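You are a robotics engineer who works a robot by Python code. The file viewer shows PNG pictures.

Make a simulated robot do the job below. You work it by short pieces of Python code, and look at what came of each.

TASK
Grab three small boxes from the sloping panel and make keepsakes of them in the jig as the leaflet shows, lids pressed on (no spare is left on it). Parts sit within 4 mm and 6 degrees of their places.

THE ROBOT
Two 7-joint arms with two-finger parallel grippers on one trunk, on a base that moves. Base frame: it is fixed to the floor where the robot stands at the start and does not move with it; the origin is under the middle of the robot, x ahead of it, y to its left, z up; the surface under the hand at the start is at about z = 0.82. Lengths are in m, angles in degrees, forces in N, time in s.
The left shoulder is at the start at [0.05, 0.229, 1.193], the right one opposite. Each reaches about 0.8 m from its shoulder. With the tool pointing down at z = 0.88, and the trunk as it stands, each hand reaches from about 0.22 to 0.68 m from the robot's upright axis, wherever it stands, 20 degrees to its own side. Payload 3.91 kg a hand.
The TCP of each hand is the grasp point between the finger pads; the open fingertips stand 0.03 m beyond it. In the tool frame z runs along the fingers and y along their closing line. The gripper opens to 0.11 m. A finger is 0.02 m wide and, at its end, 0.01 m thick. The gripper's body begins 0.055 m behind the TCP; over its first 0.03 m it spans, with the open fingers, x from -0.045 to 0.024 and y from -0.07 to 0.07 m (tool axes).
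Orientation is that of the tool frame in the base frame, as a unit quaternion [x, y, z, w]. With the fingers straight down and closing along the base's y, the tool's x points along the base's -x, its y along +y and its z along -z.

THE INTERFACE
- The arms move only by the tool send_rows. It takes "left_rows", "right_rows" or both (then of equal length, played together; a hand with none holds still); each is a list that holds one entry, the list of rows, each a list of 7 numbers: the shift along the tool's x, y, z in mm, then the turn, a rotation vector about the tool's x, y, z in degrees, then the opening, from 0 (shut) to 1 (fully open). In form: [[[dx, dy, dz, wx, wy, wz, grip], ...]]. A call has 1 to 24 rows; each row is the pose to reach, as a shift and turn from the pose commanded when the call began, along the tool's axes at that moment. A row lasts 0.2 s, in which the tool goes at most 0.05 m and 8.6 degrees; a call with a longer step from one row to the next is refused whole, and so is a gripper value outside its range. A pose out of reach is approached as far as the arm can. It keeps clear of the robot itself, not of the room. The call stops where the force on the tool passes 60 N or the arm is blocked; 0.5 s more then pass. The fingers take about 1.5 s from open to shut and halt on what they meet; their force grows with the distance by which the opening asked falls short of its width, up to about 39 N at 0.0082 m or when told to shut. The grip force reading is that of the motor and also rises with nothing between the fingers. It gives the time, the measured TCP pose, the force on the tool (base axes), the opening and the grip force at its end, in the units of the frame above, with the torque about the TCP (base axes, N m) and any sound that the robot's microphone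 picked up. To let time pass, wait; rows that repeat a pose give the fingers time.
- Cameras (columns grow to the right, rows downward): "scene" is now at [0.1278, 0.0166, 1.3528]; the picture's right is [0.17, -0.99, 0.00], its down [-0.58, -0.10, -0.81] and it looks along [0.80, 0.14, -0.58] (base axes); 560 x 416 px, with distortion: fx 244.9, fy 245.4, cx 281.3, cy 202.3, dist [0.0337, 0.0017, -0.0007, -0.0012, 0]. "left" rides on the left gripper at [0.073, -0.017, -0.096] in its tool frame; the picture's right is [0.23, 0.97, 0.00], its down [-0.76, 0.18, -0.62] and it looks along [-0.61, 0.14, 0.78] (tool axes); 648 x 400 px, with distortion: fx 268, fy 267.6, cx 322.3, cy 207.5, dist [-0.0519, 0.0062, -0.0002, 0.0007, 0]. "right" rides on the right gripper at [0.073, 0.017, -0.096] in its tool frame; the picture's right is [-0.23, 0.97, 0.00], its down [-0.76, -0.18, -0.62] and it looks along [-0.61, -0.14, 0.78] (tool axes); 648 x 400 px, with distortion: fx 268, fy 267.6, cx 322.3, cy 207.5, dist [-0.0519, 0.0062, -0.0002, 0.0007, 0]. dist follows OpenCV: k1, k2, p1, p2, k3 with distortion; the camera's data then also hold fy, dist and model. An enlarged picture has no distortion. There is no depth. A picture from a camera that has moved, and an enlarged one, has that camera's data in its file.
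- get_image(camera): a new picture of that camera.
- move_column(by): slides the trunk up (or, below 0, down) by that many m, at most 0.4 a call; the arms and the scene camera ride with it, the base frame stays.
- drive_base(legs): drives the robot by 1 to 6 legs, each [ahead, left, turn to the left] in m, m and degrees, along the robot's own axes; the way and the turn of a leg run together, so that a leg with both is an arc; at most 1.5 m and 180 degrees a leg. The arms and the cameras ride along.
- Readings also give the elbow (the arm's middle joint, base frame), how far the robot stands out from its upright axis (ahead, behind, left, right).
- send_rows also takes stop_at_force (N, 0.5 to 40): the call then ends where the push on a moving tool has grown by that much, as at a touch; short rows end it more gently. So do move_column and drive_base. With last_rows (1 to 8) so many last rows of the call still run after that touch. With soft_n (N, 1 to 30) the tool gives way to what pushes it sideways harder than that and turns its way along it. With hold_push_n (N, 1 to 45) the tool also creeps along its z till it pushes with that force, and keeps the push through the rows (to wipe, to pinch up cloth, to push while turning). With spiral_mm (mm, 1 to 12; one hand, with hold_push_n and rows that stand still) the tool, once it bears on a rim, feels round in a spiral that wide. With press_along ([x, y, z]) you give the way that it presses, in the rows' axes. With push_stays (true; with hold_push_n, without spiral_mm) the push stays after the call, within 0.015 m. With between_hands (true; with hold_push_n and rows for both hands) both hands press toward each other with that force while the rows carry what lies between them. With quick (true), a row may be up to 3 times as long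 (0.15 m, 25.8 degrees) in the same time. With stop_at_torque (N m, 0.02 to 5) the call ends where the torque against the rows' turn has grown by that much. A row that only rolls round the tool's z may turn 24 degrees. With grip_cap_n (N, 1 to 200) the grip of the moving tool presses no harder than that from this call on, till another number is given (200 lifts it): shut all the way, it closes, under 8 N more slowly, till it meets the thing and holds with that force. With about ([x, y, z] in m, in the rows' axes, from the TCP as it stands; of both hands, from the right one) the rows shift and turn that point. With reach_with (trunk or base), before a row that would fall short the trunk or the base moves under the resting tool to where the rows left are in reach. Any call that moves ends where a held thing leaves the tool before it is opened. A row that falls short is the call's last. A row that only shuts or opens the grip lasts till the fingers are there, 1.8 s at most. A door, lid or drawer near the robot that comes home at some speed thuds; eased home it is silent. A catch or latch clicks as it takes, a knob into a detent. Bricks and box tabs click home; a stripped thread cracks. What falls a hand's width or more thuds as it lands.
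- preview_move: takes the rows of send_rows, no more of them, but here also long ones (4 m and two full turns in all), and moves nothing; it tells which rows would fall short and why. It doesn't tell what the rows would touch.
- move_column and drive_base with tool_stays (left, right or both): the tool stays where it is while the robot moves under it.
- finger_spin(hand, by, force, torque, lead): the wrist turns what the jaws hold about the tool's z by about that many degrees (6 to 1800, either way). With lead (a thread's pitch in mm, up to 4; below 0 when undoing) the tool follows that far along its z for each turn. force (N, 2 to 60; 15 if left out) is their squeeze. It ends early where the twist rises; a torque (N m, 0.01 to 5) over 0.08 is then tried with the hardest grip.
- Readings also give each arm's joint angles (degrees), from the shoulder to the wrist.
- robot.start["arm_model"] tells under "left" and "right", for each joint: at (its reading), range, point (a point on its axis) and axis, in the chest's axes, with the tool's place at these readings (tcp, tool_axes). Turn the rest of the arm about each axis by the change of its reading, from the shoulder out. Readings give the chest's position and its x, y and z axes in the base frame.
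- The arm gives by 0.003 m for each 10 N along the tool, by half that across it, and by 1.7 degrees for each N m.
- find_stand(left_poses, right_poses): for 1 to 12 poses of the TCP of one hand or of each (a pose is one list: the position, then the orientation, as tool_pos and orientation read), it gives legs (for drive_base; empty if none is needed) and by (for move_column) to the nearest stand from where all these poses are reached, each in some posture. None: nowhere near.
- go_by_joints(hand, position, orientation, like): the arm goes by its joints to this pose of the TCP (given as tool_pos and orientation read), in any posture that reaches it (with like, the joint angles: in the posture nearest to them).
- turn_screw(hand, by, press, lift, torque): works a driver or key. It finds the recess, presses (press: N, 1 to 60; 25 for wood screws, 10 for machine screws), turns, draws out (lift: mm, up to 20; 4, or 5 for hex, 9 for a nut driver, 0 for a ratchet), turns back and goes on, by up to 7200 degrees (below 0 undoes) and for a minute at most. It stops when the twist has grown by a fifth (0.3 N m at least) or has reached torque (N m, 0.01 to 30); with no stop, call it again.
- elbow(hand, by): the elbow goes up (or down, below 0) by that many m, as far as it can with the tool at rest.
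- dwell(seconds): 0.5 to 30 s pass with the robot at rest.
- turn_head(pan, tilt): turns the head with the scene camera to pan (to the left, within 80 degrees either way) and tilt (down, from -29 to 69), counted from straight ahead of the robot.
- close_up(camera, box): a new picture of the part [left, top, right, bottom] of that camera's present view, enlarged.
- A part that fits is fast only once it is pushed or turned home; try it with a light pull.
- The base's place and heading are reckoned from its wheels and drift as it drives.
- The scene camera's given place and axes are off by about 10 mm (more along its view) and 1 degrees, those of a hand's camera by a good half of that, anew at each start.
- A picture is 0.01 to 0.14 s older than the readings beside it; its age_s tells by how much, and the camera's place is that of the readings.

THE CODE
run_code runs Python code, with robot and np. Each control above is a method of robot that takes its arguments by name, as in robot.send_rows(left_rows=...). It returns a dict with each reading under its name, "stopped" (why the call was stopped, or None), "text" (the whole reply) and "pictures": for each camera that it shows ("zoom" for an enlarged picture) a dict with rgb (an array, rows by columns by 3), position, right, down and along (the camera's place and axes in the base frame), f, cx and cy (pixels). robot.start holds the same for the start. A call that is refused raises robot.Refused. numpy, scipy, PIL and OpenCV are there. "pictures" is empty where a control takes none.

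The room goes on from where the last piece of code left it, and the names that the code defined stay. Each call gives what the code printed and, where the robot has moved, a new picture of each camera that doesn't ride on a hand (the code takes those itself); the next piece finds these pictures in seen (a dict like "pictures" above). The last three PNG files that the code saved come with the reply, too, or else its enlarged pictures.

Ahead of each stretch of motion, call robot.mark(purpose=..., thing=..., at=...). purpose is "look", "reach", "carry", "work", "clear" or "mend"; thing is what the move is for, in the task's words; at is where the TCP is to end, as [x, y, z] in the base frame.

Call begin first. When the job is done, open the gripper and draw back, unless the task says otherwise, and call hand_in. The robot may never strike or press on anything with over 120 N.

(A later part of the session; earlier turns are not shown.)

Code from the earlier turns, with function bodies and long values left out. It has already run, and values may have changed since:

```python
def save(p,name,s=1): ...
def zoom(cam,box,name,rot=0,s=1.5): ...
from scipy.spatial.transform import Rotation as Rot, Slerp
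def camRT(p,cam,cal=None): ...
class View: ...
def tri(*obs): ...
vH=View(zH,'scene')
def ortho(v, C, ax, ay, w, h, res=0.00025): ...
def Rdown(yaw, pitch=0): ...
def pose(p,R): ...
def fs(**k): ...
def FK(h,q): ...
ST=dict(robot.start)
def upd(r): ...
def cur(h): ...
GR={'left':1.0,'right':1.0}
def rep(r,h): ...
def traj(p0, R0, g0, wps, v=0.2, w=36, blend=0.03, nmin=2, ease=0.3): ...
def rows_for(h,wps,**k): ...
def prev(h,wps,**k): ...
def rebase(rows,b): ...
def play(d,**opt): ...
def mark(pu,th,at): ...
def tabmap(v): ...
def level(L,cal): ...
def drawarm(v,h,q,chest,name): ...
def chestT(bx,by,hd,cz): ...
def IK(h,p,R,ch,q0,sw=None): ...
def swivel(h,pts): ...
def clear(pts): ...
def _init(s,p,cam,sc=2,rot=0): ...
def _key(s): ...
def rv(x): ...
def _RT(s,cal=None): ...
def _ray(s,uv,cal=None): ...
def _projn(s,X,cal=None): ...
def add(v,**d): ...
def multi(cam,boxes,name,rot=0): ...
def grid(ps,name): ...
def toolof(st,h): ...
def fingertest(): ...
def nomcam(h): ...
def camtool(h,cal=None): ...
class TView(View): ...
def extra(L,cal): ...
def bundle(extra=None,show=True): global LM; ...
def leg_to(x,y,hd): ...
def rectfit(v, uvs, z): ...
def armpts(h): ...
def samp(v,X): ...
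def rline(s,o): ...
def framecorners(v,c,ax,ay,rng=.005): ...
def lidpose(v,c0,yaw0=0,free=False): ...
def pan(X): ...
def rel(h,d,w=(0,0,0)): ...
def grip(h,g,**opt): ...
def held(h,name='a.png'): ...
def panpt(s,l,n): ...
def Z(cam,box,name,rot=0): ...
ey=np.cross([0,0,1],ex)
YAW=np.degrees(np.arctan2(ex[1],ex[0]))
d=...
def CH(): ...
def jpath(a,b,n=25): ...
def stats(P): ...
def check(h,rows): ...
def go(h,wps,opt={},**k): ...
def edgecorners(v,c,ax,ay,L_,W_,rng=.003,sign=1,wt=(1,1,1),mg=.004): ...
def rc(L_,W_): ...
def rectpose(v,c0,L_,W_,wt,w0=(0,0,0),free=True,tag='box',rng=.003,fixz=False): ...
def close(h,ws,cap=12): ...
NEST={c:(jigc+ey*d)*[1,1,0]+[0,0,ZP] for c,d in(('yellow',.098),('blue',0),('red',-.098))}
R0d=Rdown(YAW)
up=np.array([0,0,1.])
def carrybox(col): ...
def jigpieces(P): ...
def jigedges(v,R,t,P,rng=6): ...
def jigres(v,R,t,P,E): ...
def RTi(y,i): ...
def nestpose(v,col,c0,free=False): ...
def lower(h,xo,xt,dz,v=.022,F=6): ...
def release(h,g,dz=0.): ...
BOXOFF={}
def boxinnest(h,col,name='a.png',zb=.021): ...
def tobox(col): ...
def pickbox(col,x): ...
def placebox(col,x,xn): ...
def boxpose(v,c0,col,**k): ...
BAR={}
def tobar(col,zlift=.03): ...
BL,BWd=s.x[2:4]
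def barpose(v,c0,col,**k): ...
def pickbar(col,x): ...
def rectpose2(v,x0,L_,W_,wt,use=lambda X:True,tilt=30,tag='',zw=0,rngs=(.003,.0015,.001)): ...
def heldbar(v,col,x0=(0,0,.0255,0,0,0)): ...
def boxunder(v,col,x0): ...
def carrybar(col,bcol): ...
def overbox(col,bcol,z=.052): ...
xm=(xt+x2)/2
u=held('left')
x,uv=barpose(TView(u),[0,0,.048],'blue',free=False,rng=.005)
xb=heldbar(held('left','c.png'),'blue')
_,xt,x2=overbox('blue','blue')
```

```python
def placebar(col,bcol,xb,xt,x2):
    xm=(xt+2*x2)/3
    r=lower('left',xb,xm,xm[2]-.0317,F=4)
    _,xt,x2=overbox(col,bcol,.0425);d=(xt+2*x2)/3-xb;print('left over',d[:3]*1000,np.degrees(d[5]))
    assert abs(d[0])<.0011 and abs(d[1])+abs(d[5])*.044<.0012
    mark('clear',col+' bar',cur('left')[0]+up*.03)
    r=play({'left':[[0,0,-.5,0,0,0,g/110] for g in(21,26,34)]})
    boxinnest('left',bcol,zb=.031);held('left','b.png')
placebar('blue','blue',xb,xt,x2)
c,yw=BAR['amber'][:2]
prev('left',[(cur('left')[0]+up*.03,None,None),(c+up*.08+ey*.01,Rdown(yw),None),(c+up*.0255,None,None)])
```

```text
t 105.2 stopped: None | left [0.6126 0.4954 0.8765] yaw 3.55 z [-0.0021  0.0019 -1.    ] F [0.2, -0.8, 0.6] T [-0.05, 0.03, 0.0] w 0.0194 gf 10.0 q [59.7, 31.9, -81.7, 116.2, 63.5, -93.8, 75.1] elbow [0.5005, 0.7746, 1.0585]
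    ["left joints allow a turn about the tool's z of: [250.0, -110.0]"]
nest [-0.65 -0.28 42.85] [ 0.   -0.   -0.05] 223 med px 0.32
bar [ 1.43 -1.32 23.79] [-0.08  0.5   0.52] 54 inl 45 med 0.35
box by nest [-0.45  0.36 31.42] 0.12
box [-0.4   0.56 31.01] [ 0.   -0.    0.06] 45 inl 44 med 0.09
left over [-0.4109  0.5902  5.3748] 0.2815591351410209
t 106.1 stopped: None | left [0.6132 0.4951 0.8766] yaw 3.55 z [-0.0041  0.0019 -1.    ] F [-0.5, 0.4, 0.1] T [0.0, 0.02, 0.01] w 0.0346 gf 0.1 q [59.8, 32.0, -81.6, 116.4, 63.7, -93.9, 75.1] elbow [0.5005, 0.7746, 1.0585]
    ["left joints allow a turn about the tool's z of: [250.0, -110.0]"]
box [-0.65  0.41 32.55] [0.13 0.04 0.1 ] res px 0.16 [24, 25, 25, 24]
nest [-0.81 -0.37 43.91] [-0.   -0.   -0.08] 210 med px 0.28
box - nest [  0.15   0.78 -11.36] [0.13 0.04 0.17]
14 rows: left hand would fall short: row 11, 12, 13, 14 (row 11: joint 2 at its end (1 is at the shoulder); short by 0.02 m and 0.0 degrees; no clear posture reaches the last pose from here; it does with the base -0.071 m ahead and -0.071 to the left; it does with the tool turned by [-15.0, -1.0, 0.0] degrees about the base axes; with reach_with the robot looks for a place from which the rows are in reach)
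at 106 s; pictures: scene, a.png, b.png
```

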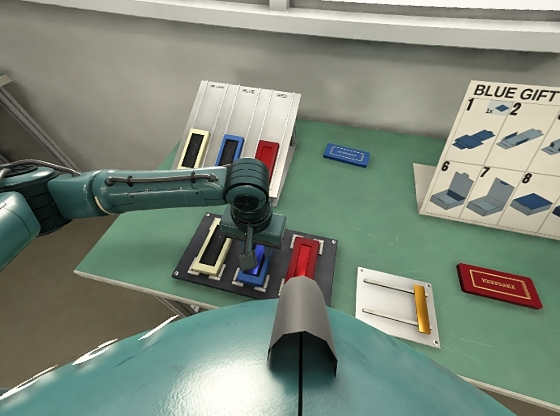

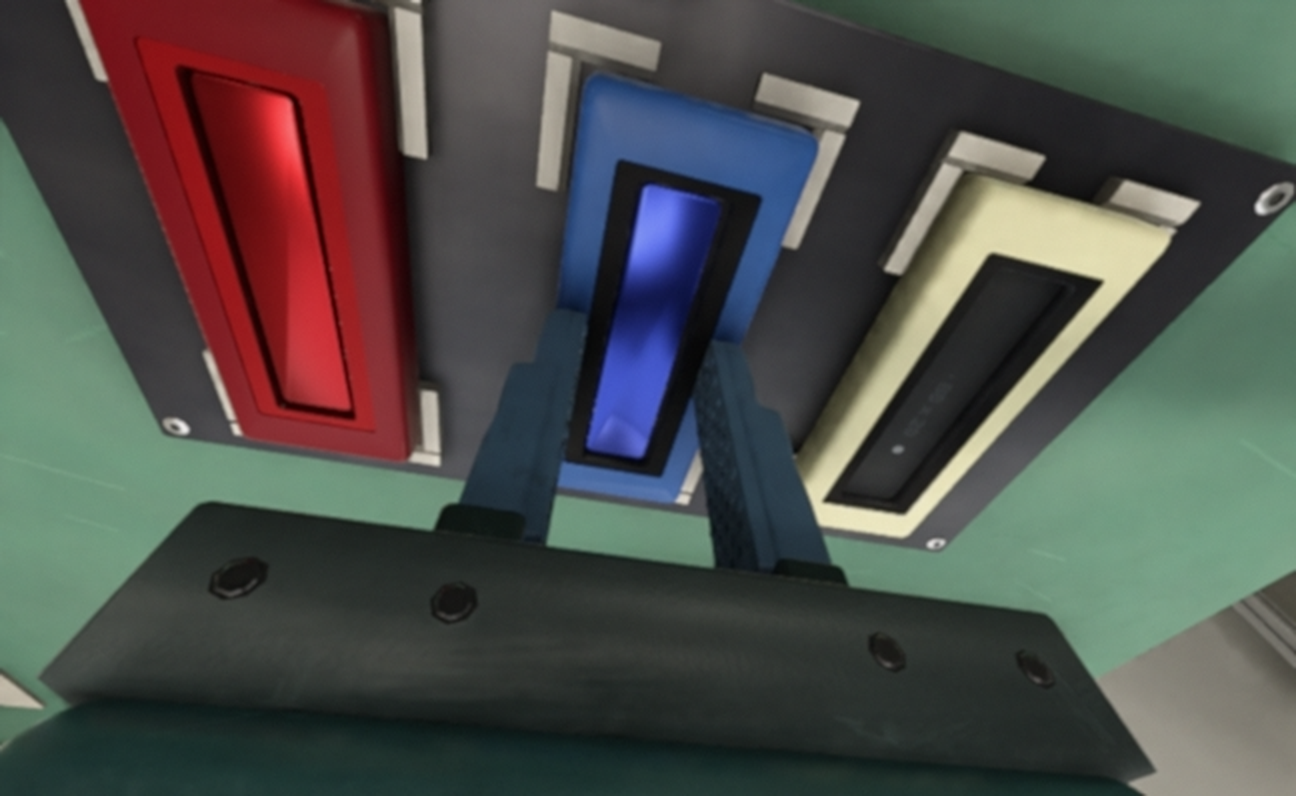

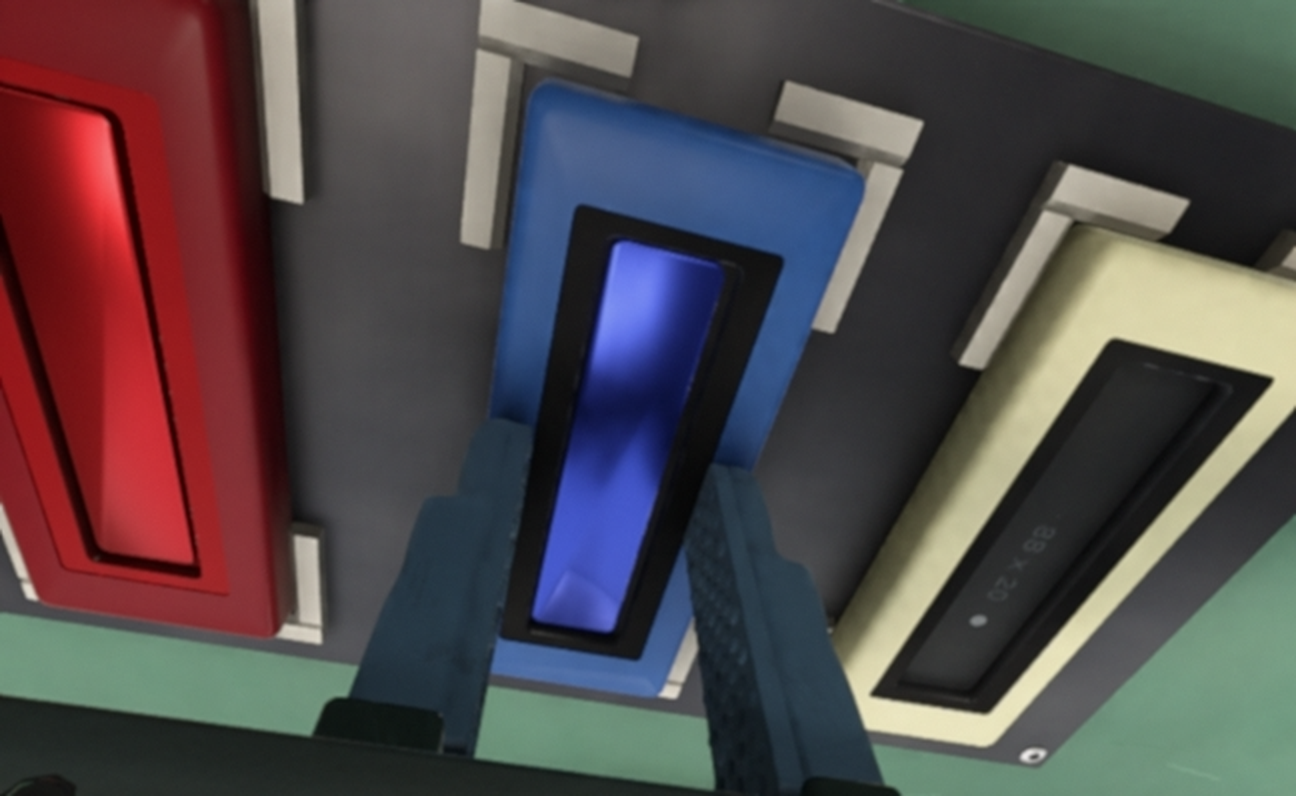

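```python
x=rectpose2(TView(View(robot.close_up(camera='left',box=[148,0,518,290])['pictures']['zoom'],'left')),[0,-.0003,.033,0,0,0],BL,BWd,(0,0,-1),tag='blue bar',tilt=10)
p0,R0=cur('left');Rb=Rdown(yw-.4)
mark('reach','amber bar',c+up*.0255)
r=go('left',[(p0+up*.035,R0,None),(c+up*.08+ey*.06,Rb,None)],v=[.1,.2])
x0,y0,h0=ST['robot x, y, heading']
r=upd(robot.drive_base(legs=[leg_to(x0-.06*ey[0],y0-.06*ey[1],h0)]));rep(r,'left');print(r['robot x, y, heading'])
u=held('left');p,R=cur('left');g=R.inv().apply(c-up*.001-p);print(g)
x,uv=barpose(TView(u),g,'amber',free=False,rng=.006)
```

```text
blue bar [ 1.02 -0.45 32.66] [0.56 1.25 0.25] 88 inl 72 med 0.42
t 108.9 stopped: None | left [0.6035 0.218  0.9153] yaw 4.13 z [-0.0018 -0.0061 -1.    ] F [0.7, 0.2, 0.8] T [-0.02, -0.02, 0.0] w 0.0346 gf 0.1 q [63.8, -18.7, -84.9, 81.1, 63.1, -98.6, 90.5] elbow [0.5674, 0.5191, 1.0678]
    ["left joints allow a turn about the tool's z of: [260.0, -80.0]"]
t 110.4 stopped: None | left [0.6083 0.1576 0.9147] yaw 4.13 z [-0.0018 -0.0061 -1.    ] F [-0.6, -0.1, -0.3] T [0.01, 0.01, -0.01] w 0.0346 gf 0.2 q [63.7, -18.7, -84.9, 81.2, 63.1, -98.6, 90.6] elbow [0.5703, 0.4552, 1.0683]
[0.2889, 0.292, 10.1]
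[-0.0001  0.0026  0.0827]
bar [-0.34  0.8  82.35] [-0.   0.  -0.4] res px 0.38 [25, 24, 25, 24]
at 110 s; pictures: scene, a.png
```

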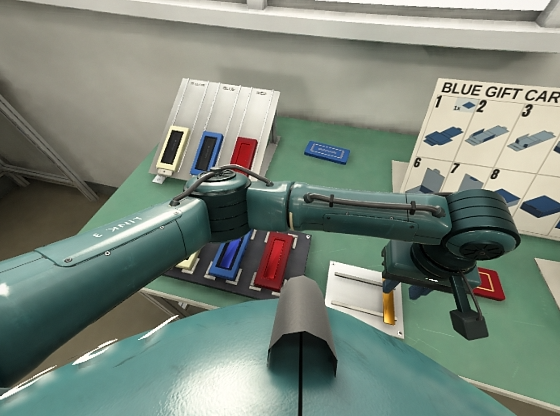

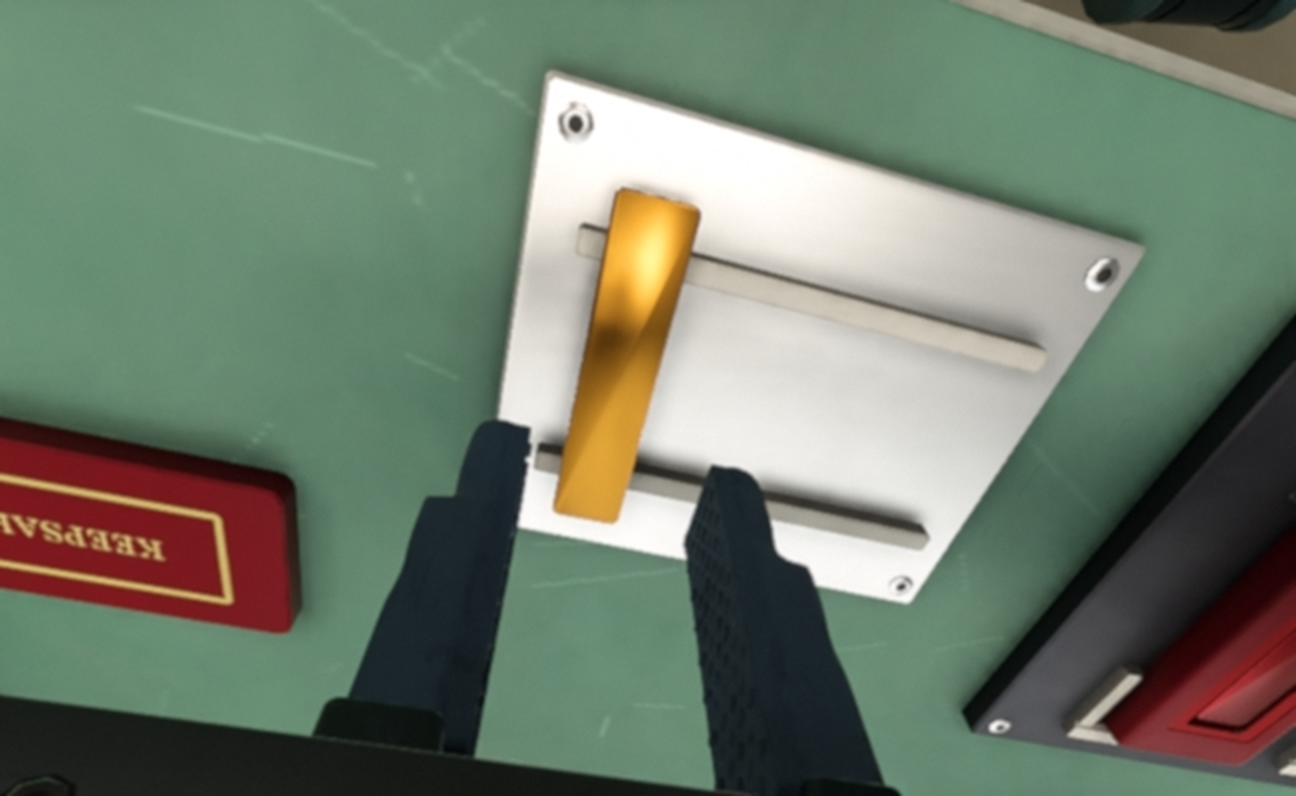

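```python
pickbar('amber',x)
xb=heldbar(held('left','c.png'),'amber')
assert np.abs(xb[:2]).max()<.004 and abs(xb[2]-.0255)<.002 and ST['left_grasp_force']>6
r=carrybar('amber','yellow')
_,xt,x2=overbox('amber','yellow')
```

```text
t 112.1 stopped: None | left [0.608  0.1587 0.8577] yaw 4.47 z [-0.0038 -0.0042 -1.    ] F [-0.1, 0.0, 0.4] T [0.01, 0.01, 0.0] w 0.0287 gf 0.0 q [58.7, -18.0, -89.7, 77.0, 58.9, -92.6, 88.6] elbow [0.5599, 0.4561, 1.047]
    ["left joints allow a turn about the tool's z of: [260.0, -90.0]"]
t 113.5 stopped: None | left [0.6081 0.1588 0.8578] yaw 4.47 z [-0.0038 -0.0062 -1.    ] F [0.2, -0.4, 0.4] T [0.02, -0.03, 0.01] w 0.0195 gf 10.1 q [58.7, -18.0, -89.6, 77.0, 58.9, -92.6, 88.6] elbow [0.5599, 0.4561, 1.047]
    ["left joints allow a turn about the tool's z of: [260.0, -90.0]"]
bar [ 0.41  0.2  24.42] [-0.69  0.88 -1.2 ] res px 5.61 [24, 22, 24, 15]
bar [ 0.03 -0.15 25.31] [ 0.02  0.06 -0.14] 54 inl 48 med 0.27
t 117.4 stopped: None | left [0.6068 0.5936 0.8862] yaw 3.44 z [-0.0001  0.002  -1.    ] F [0.0, -0.4, -0.7] T [-0.07, -0.05, -0.01] w 0.0195 gf 10.1 q [60.0, 60.3, -78.5, 120.5, 69.8, -84.8, 53.0] elbow [0.3999, 0.8094, 1.1113]
    ["left joints allow a turn about the tool's z of: [230.0, -120.0]"]
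nest [-1.17 -1.46 52.26] [ 0.   -0.   -0.07] 166 med px 0.29
bar [ 0.04 -0.62 25.25] [-0.07 -0.03  0.14] 54 inl 36 med 0.4
box by nest [-0.5  -1.13 41.22] -0.37
box [-0.53 -1.07 41.31] [-0.    0.   -0.38] 42 inl 41 med 0.11
at 117 s; pictures: scene, c.png, a.png, b.png
```

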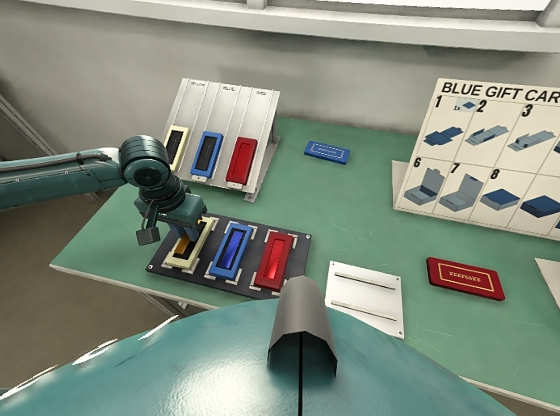

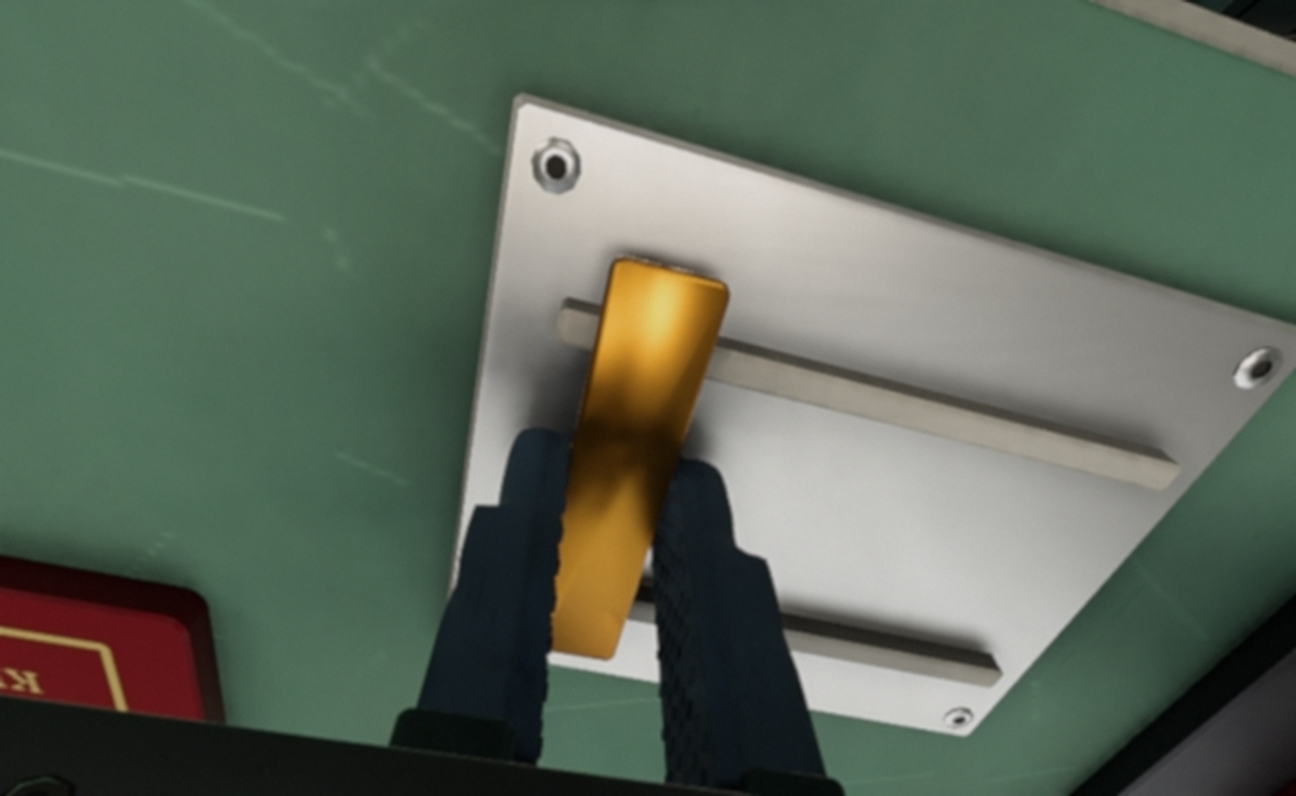

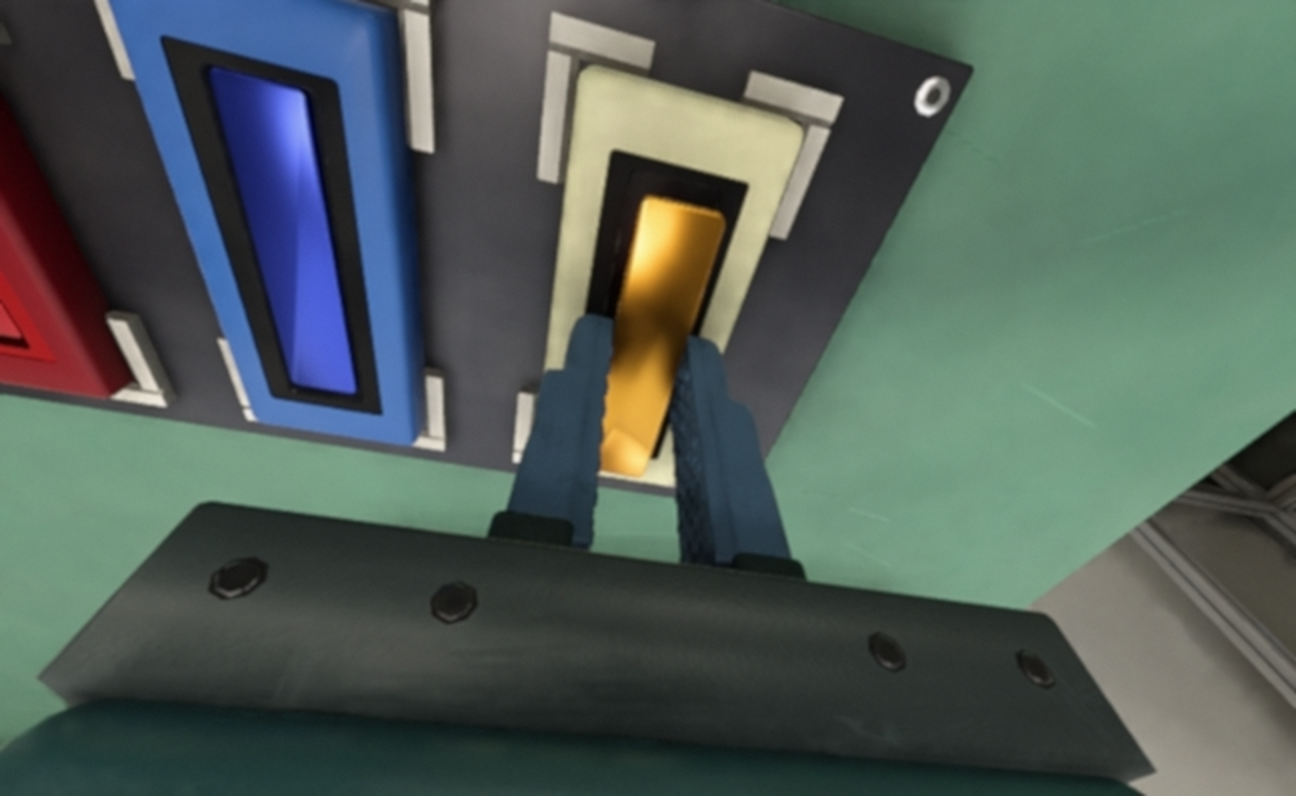

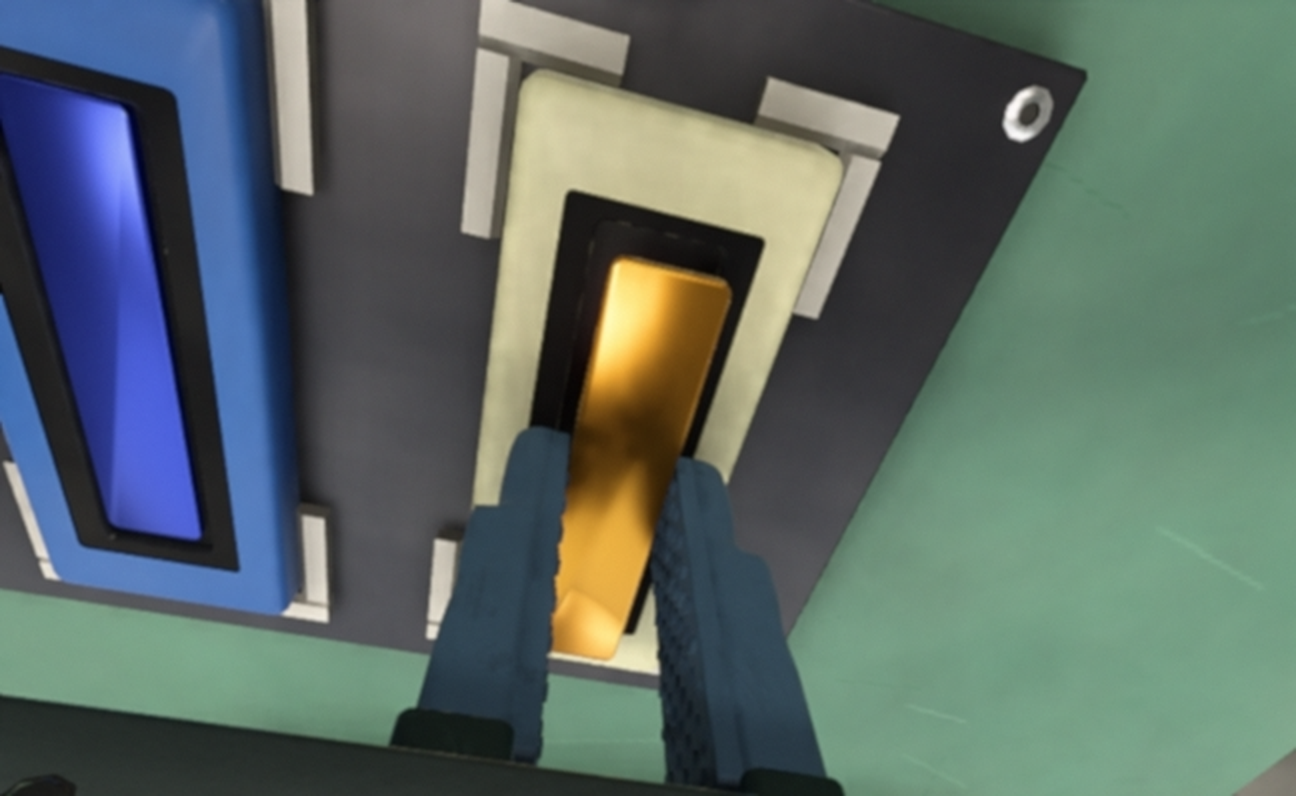

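```python
placebar('amber','yellow',xb,xt,x2)
cB=np.mean([LM[k] for k in('B1','B2','B3','B4')],0);d=LM['B2']+LM['B3']-LM['B1']-LM['B4'];yB=np.degrees(np.arctan2(d[1],d[0]))
cR,yR,_,_=rectfit(vH,[(306,309),(295,440),(831,473),(822,340)],.8295);print(cB,yB,cR,yR)
TG=[('yellow',NEST['yellow']+up*.04,R0d),('blue',NEST['blue']+up*.04,R0d),('red',NEST['red']+up*.04,R0d),('red hi',NEST['red']+up*.1,R0d),('red lid',cR+up*.023,Rdown(yR)),('blue lid',cB+up*.023,Rdown(yB))]
for st in[(.32,.38,30),(.32,.35,32),(.325,.40,26)]:
    print(st,'edge',.526-.06*st[1]-st[0]);q0=np.array([70,20,-80,90,-80,90,-90.])
    for n_,p,R in TG:
        q,e,pts,s_=IK('right',p,R,chestT(*st,1.1925),q0,75);print('  ',n_,q.round(0),round(e,1),round(s_),'d %.3f'%np.linalg.norm(pts[5]-pts[1]),pts[3].round(2))
```

```text
t 118.7 stopped: None | left [0.6076 0.5924 0.8773] yaw 3.44 z [ 0.  0. -1.] F [0.8, -0.3, -0.7] T [-0.05, 0.01, 0.03] w 0.0195 gf 9.7 q [59.0, 59.5, -78.9, 119.5, 68.7, -83.9, 53.1] elbow [0.4002, 0.8038, 1.1085]
    ["left joints allow a turn about the tool's z of: [230.0, -120.0]"]
nest [ 0.34  0.78 43.31] [ 0.   -0.   -0.02] 159 med px 0.22
bar [ 1.27 -1.13 23.22] [-0.06  0.95 -0.01] 53 inl 45 med 0.3
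box by nest [ 1.01  1.12 32.27] -0.31
box [ 1.07  1.1  32.05] [-0.    0.   -0.28] 40 inl 40 med 0.07
left over [1.0219 1.259  6.8103] -0.1541652197758634
Traceback (most recent call last):
  File "code63", line 1, in <module>
    placebar('amber','yellow',xb,xt,x2)
    ~~~~~~~~^^^^^^^^^^^^^^^^^^^^^^^^^^^
  File "code60", line 5, in placebar
    assert abs(d[0])<.0011 and abs(d[1])+abs(d[5])*.044<.0012
           ^^^^^^^^^^^^^^^^^^^^^^^^^^^^^^^^^^^^^^^^^^^^^^^^^^
AssertionError
at 119 s; pictures: scene, a.png, b.png
```

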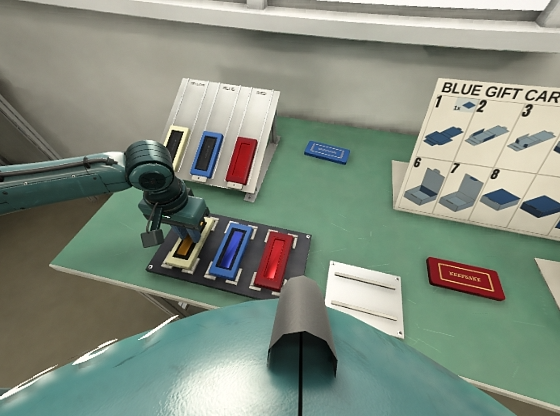

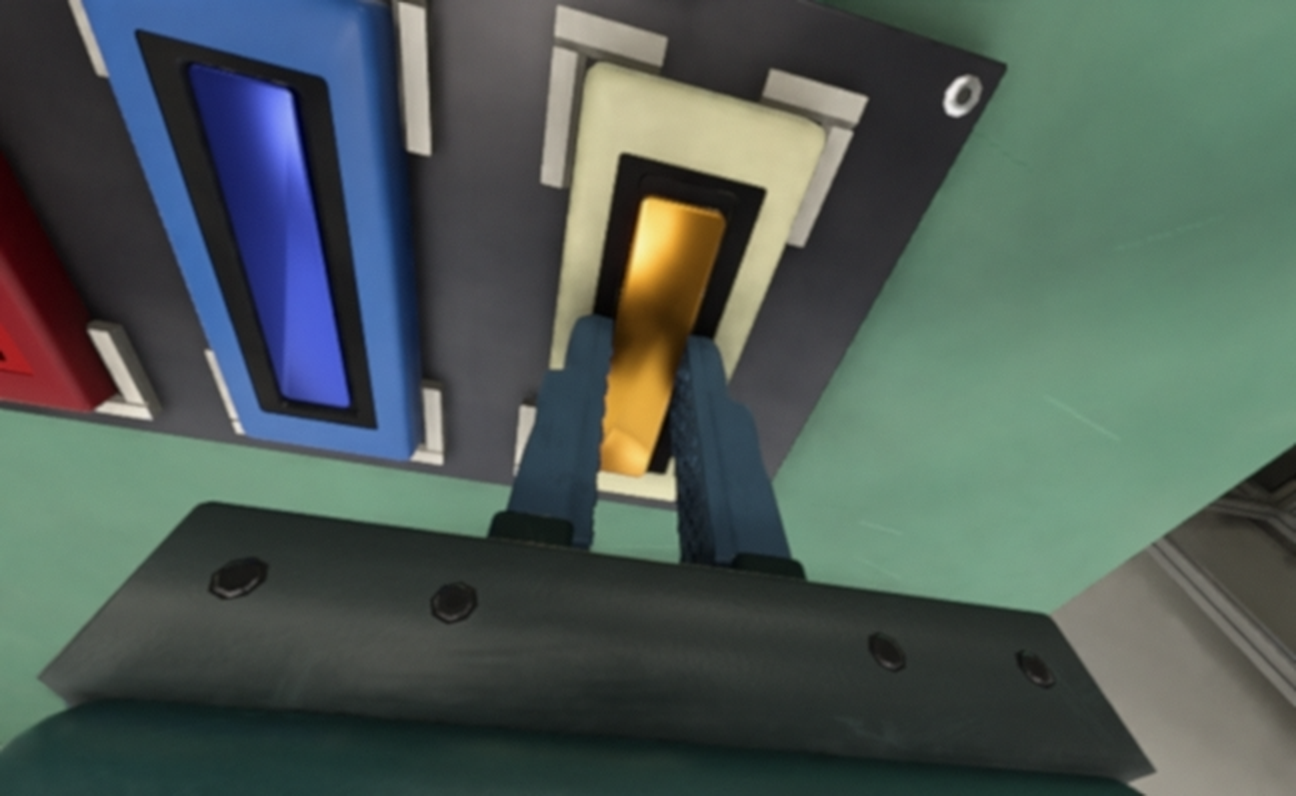

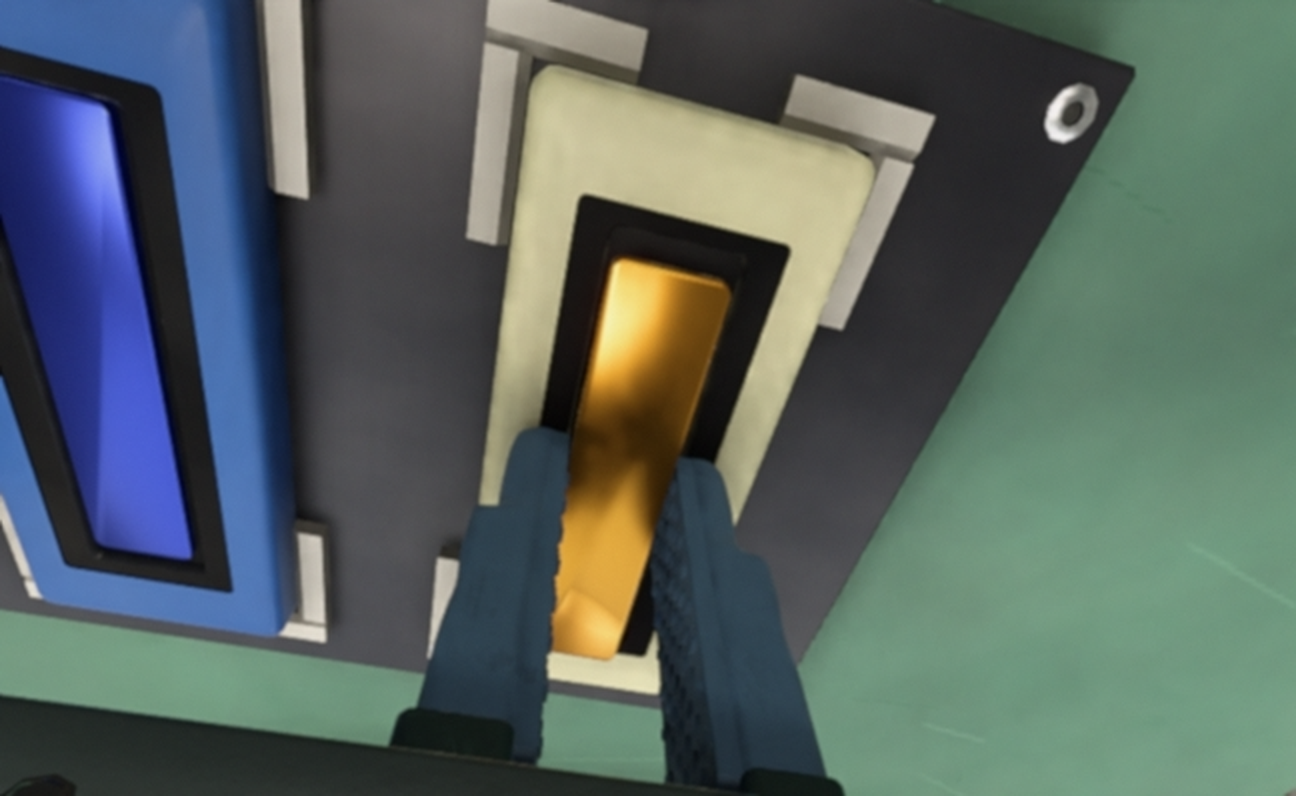

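```python
g=GR['left']
r=play({'left':[[.8,1.0,.2,0,0,0,g]]})
_,xt,x2=overbox('amber','yellow',.0425);d=(xt+2*x2)/3-xb;print('left over',d[:3]*1000,np.degrees(d[5]))
assert abs(d[0])<.0011 and abs(d[1])+abs(d[5])*.044<.0011
mark('clear','amber bar',cur('left')[0]+up*.03)
r=play({'left':[[0,0,-.3,0,0,0,g/110] for g in(21,26,34)]})
boxinnest('left','yellow',zb=.031);held('left','b.png')
cB=np.mean([LM[k] for k in('B1','B2','B3','B4')],0);d=LM['B2']+LM['B3']-LM['B1']-LM['B4'];yB=np.degrees(np.arctan2(d[1],d[0]))
cR,yR,_,_=rectfit(vH,[(306,309),(295,440),(831,473),(822,340)],.8295);print(cB,yB,cR,yR)
TG=[('yellow',NEST['yellow']+up*.04,R0d),('blue',NEST['blue']+up*.04,R0d),('red',NEST['red']+up*.04,R0d),('red hi',NEST['red']+up*.1,R0d),('red lid',cR+up*.023,Rdown(yR)),('blue lid',cB+up*.023,Rdown(yB))]
for st in[(.32,.38,30),(.32,.35,32),(.325,.40,26)]:
    print(st,'edge',.526-.06*st[1]-st[0]);q0=np.array([70,20,-80,90,-80,90,-90.])
    for n_,p,R in TG:
        q,e,pts,s_=IK('right',p,R,chestT(*st,1.1925),q0,75);print('  ',n_,q.round(0),round(e,1),round(s_),'d %.3f'%np.linalg.norm(pts[5]-pts[1]),pts[3].round(2))
```

```text
t 119.3 stopped: None | left [0.6095 0.5933 0.8775] yaw 3.44 z [ 0.  0. -1.] F [-0.8, -0.6, 0.1] T [0.01, 0.0, 0.01] w 0.0195 gf 9.9 q [59.0, 59.7, -78.9, 119.5, 68.7, -83.8, 52.9] elbow [0.3993, 0.8093, 1.109]
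    ["left joints allow a turn about the tool's z of: [230.0, -120.0]"]
nest [ 0.18 -0.67 43.08] [ 0.   -0.   -0.02] 155 med px 0.33
bar [ 1.   -1.01 23.86] [-0.06  0.47  0.1 ] 53 inl 40 med 0.29
box by nest [ 0.85 -0.33 32.04] -0.32
box [ 0.88 -0.34 31.83] [-0.    0.   -0.31] 39 inl 39 med 0.06
left over [ 0.8399 -0.1822  6.5886] -0.1752339987267025
t 120.2 stopped: None | left [0.6094 0.5934 0.8774] yaw 3.44 z [ 0.  0. -1.] F [0.3, -0.5, 0.2] T [0.01, -0.02, 0.01] w 0.0342 gf 0.1 q [59.0, 59.7, -78.9, 119.5, 68.7, -83.8, 52.9] elbow [0.3993, 0.8093, 1.109]
    ["left joints allow a turn about the tool's z of: [230.0, -120.0]"]
box [ 0.75 -0.35 32.27] [-0.4   0.27 -0.59] res px 1.74 [24, 25, 25, 15]
nest [ 0.15 -0.75 43.03] [ 0.   -0.   -0.03] 155 med px 0.23
box - nest [  0.6    0.4  -10.76] [-0.4   0.27 -0.56]
[1.0158 0.3585 0.8295] -93.74294937763334 [0.707  0.0113 0.8295] -86.43343032334394
(0.32, 0.38, 30) edge 0.18319999999999997
   yellow [  67.    9.  -90.   98. -113.   90.  -64.] 0.0 75 d 0.429 [0.74 0.32 1.07]
   blue [  63.   26.  -90.  119. -117.   91.  -61.] 0.0 75 d 0.345 [0.76 0.23 1.06]
   red [  55.   45.  -86.  135. -122.   92.  -65.] 0.0 75 d 0.272 [0.75 0.13 1.06]
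   red hi [  61.   45.  -80.  140. -111.   98.  -62.] 0.0 75 d 0.248 [0.76 0.13 1.08]
   red lid [ 123.  142. -129.  121. -120.   90.  -76.] 0.0 75 d 0.336 [ 0.42 -0.06  1.05]
   blue lid [  66.   35.  -68.   45. -110.   82.  -48.] 0.0 75 d 0.579 [0.77 0.19 1.09]
(0.32, 0.35, 32) edge 0.185
   yellow [  67.    7.  -90.   93. -113.   89.  -65.] 0.0 75 d 0.449 [0.73 0.32 1.07]
   blue [  64.   23.  -90.  115. -116.   91.  -60.] 0.0 75 d 0.364 [0.76 0.23 1.06]
   red [  57.   41.  -87.  132. -121.   92.  -62.] 0.0 75 d 0.287 [0.76 0.13 1.06]
   red hi [  63.   41.  -81.  136. -110.   98.  -59.] 0.0 75 d 0.264 [0.77 0.14 1.08]
   red lid [ 122.  143. -130.  125. -122.   90.  -71.] 0.0 75 d 0.319 [ 0.42 -0.09  1.05]
   blue lid [  66.   34.  -68.   44. -109.   82.  -46.] 0.0 75 d 0.580 [0.78 0.18 1.09]
(0.325, 0.4, 26) edge 0.177
   yellow [  67.    8.  -91.  100. -113.   90.  -65.] 0.0 75 d 0.422 [0.74 0.32 1.07]
   blue [  63.   25.  -91.  120. -117.   91.  -63.] 0.0 75 d 0.340 [0.75 0.23 1.06]
   red [  55.   44.  -87.  135. -123.   92.  -68.] 0.0 75 d 0.269 [0.73 0.12 1.06]
   red hi [  62.   44.  -81.  140. -111.   98.  -64.] 0.0 75 d 0.245 [0.75 0.13 1.08]
   red lid [ 119.  133. -131.  118. -116.   84.  -74.] 0.2 82 d 0.347 [ 0.42 -0.07  1.08]
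   blue lid [  68.   31.  -69.   42. -109.   81.  -51.] 0.0 75 d 0.583 [0.76 0.2  1.09]
at 120 s; pictures: scene, a.png, b.png
```

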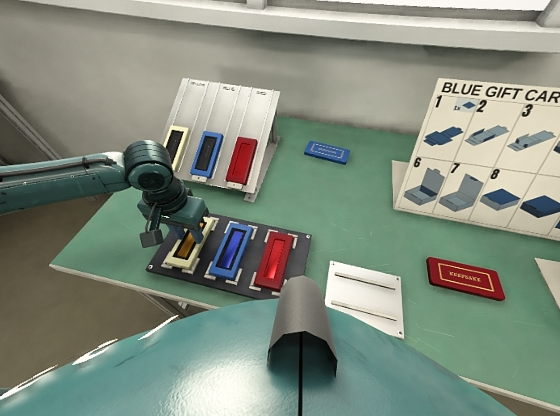

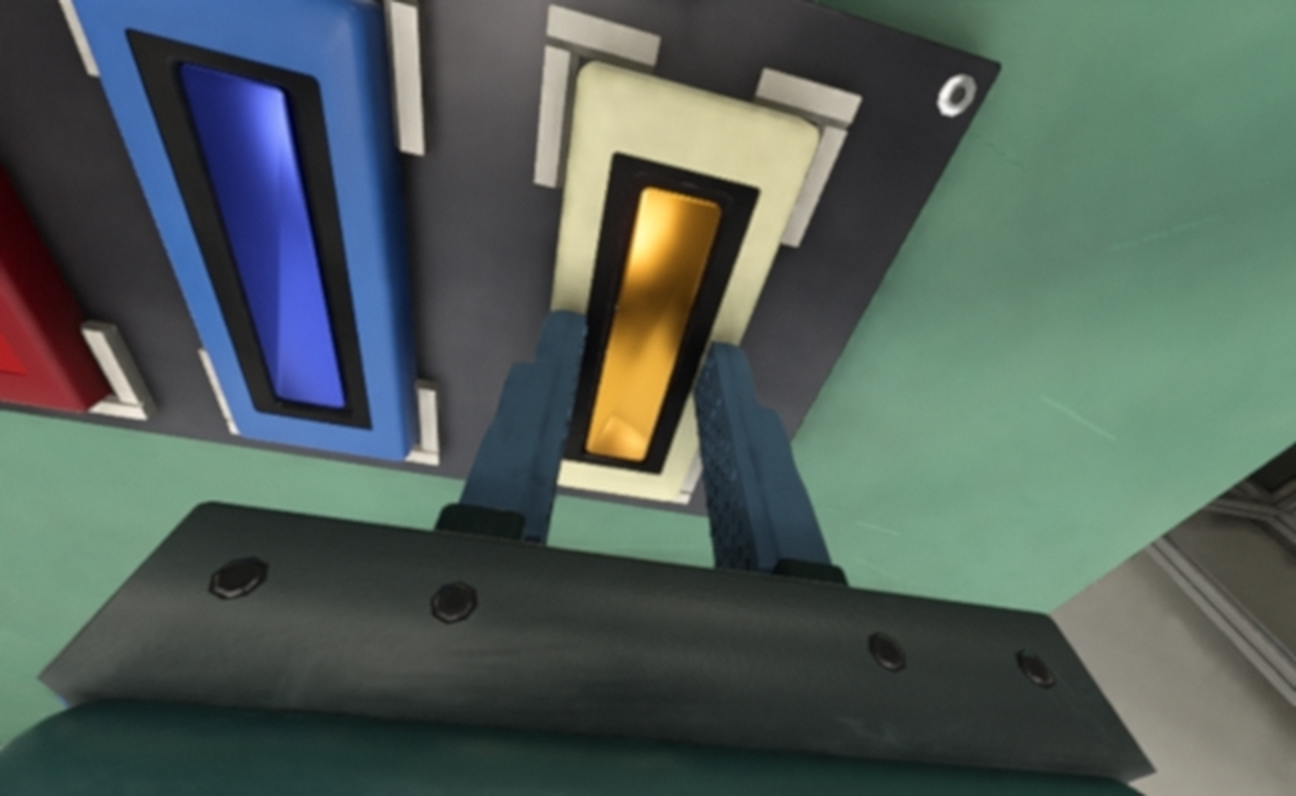

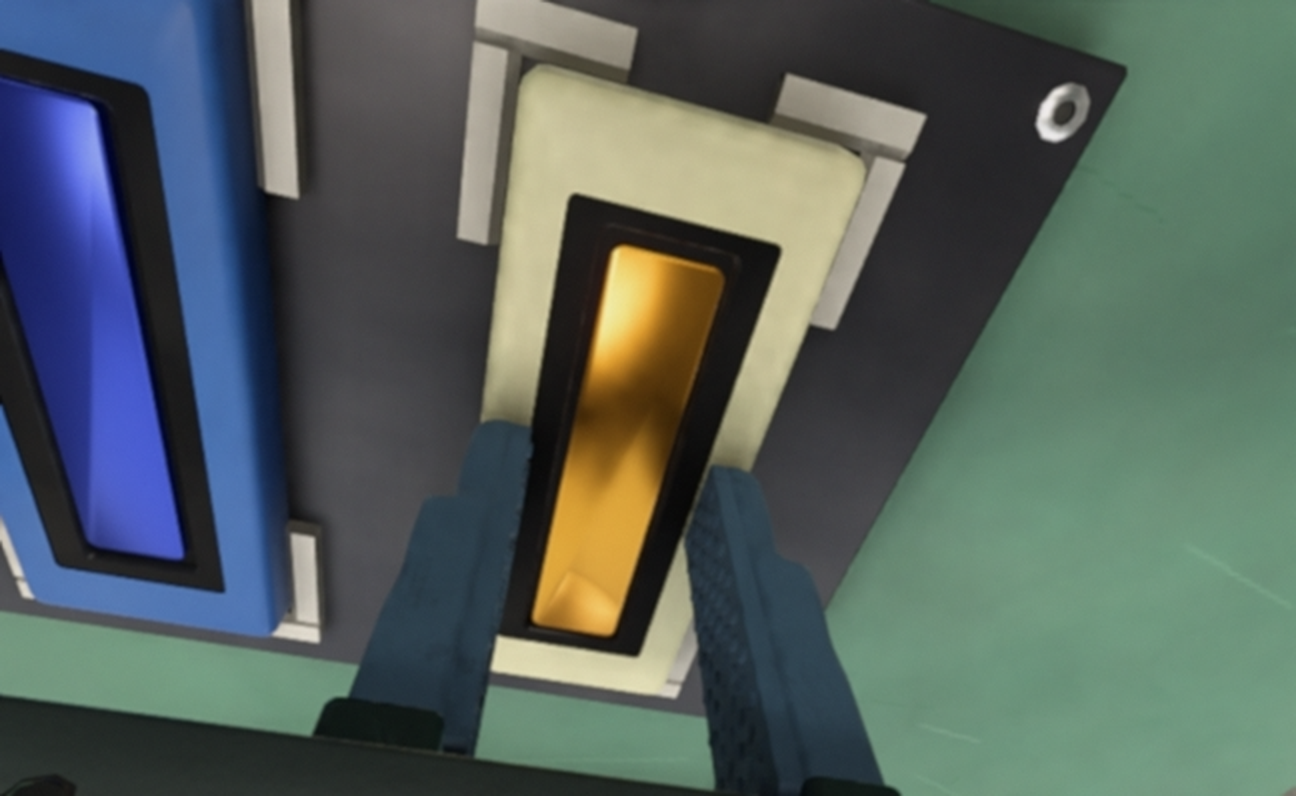

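```python
BOXOFF['yellow']=np.array([.00068,.00035,-.0111,0,0,np.radians(-.3)])
def before(p,yaw,st):
    x0,y0,h0=ST['robot x, y, heading'];Q=Rot.from_euler('z',h0-st[2],degrees=True)
    return Q.apply(np.array(p)-[st[0],st[1],0])+[x0,y0,0],Rdown(yaw+h0-st[2])
stC=(.29,.345,17)
pl,Rl=before([.60,.80,.93],-80,stC);pr,Rr=before([.62,.36,.99],YAW,stC);print(pl,pr)
p0,R0=cur('left')
rl=rows_for('left',[(p0+up*.04,R0,None),(pl,Rl,None)],v=[.1,.2]);rr=rows_for('right',[(pr,Rr,None)])
check('left',rl);check('right',rr)
mark('carry','cream lid',NEST['yellow']+up*.041)
r=play({'left':rl,'right':rr})
r=upd(robot.drive_base(legs=[leg_to(*stC)]));rep(r,'right');print(r['robot x, y, heading'])
q1=Z('right',[0,0,648,300],'a.png');lidpose(TView(q1),[0,0,.0225],free=True)
q2=Z('left',[0,0,648,300],'b.png')
q3=Z('scene',[180,190,360,310],'c.png')
```

```text
[0.6513 0.7062 0.93  ] [0.6183 0.2669 0.99  ]
t 125.2 stopped: None | left [0.6492 0.7066 0.9297] yaw -86.68 z [ 0.  0. -1.] F [0.0, 0.2, 0.6] T [-0.01, 0.03, -0.03] w 0.0342 gf 0.0 q [68.6, 67.7, -77.3, 105.3, 80.4, -85.3, -59.6] elbow [0.3728, 0.8207, 1.1457]
    ["left joints allow a turn about the tool's z of: [110.0, -230.0]", "right joints allow a turn about the tool's z of: [270.0, -90.0]"]
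t 125.2 stopped: None | right [0.6207 0.2682 0.9899] yaw -3.44 z [-0.0041 -0.0039 -1.    ] F [0.8, -0.2, -0.4] T [0.02, 0.0, 0.01] w 0.0605 gf 11.8 q [112.2, 28.5, -115.2, 126.3, -81.7, 67.7, -74.6] elbow [0.6565, -0.0089, 1.2908]
    ["left joints allow a turn about the tool's z of: [110.0, -230.0]", "right joints allow a turn about the tool's z of: [270.0, -90.0]"]
t 126.6 stopped: None | right [0.6232 0.3605 0.9891] yaw 3.21 z [-0.0019 -0.0041 -1.    ] F [-0.2, -0.1, -0.2] T [-0.03, -0.01, -0.02] w 0.0605 gf 10.8 q [112.2, 28.6, -115.2, 126.5, -81.8, 67.7, -74.4] elbow [0.6964, 0.0903, 1.2907]
[0.2898, 0.3437, 17.2]
lid [-0.18 -0.37 22.86] [ 0.1   0.02 -0.1 ] res px 0.05
at 127 s; pictures: scene, a.png, b.png, c.png
```

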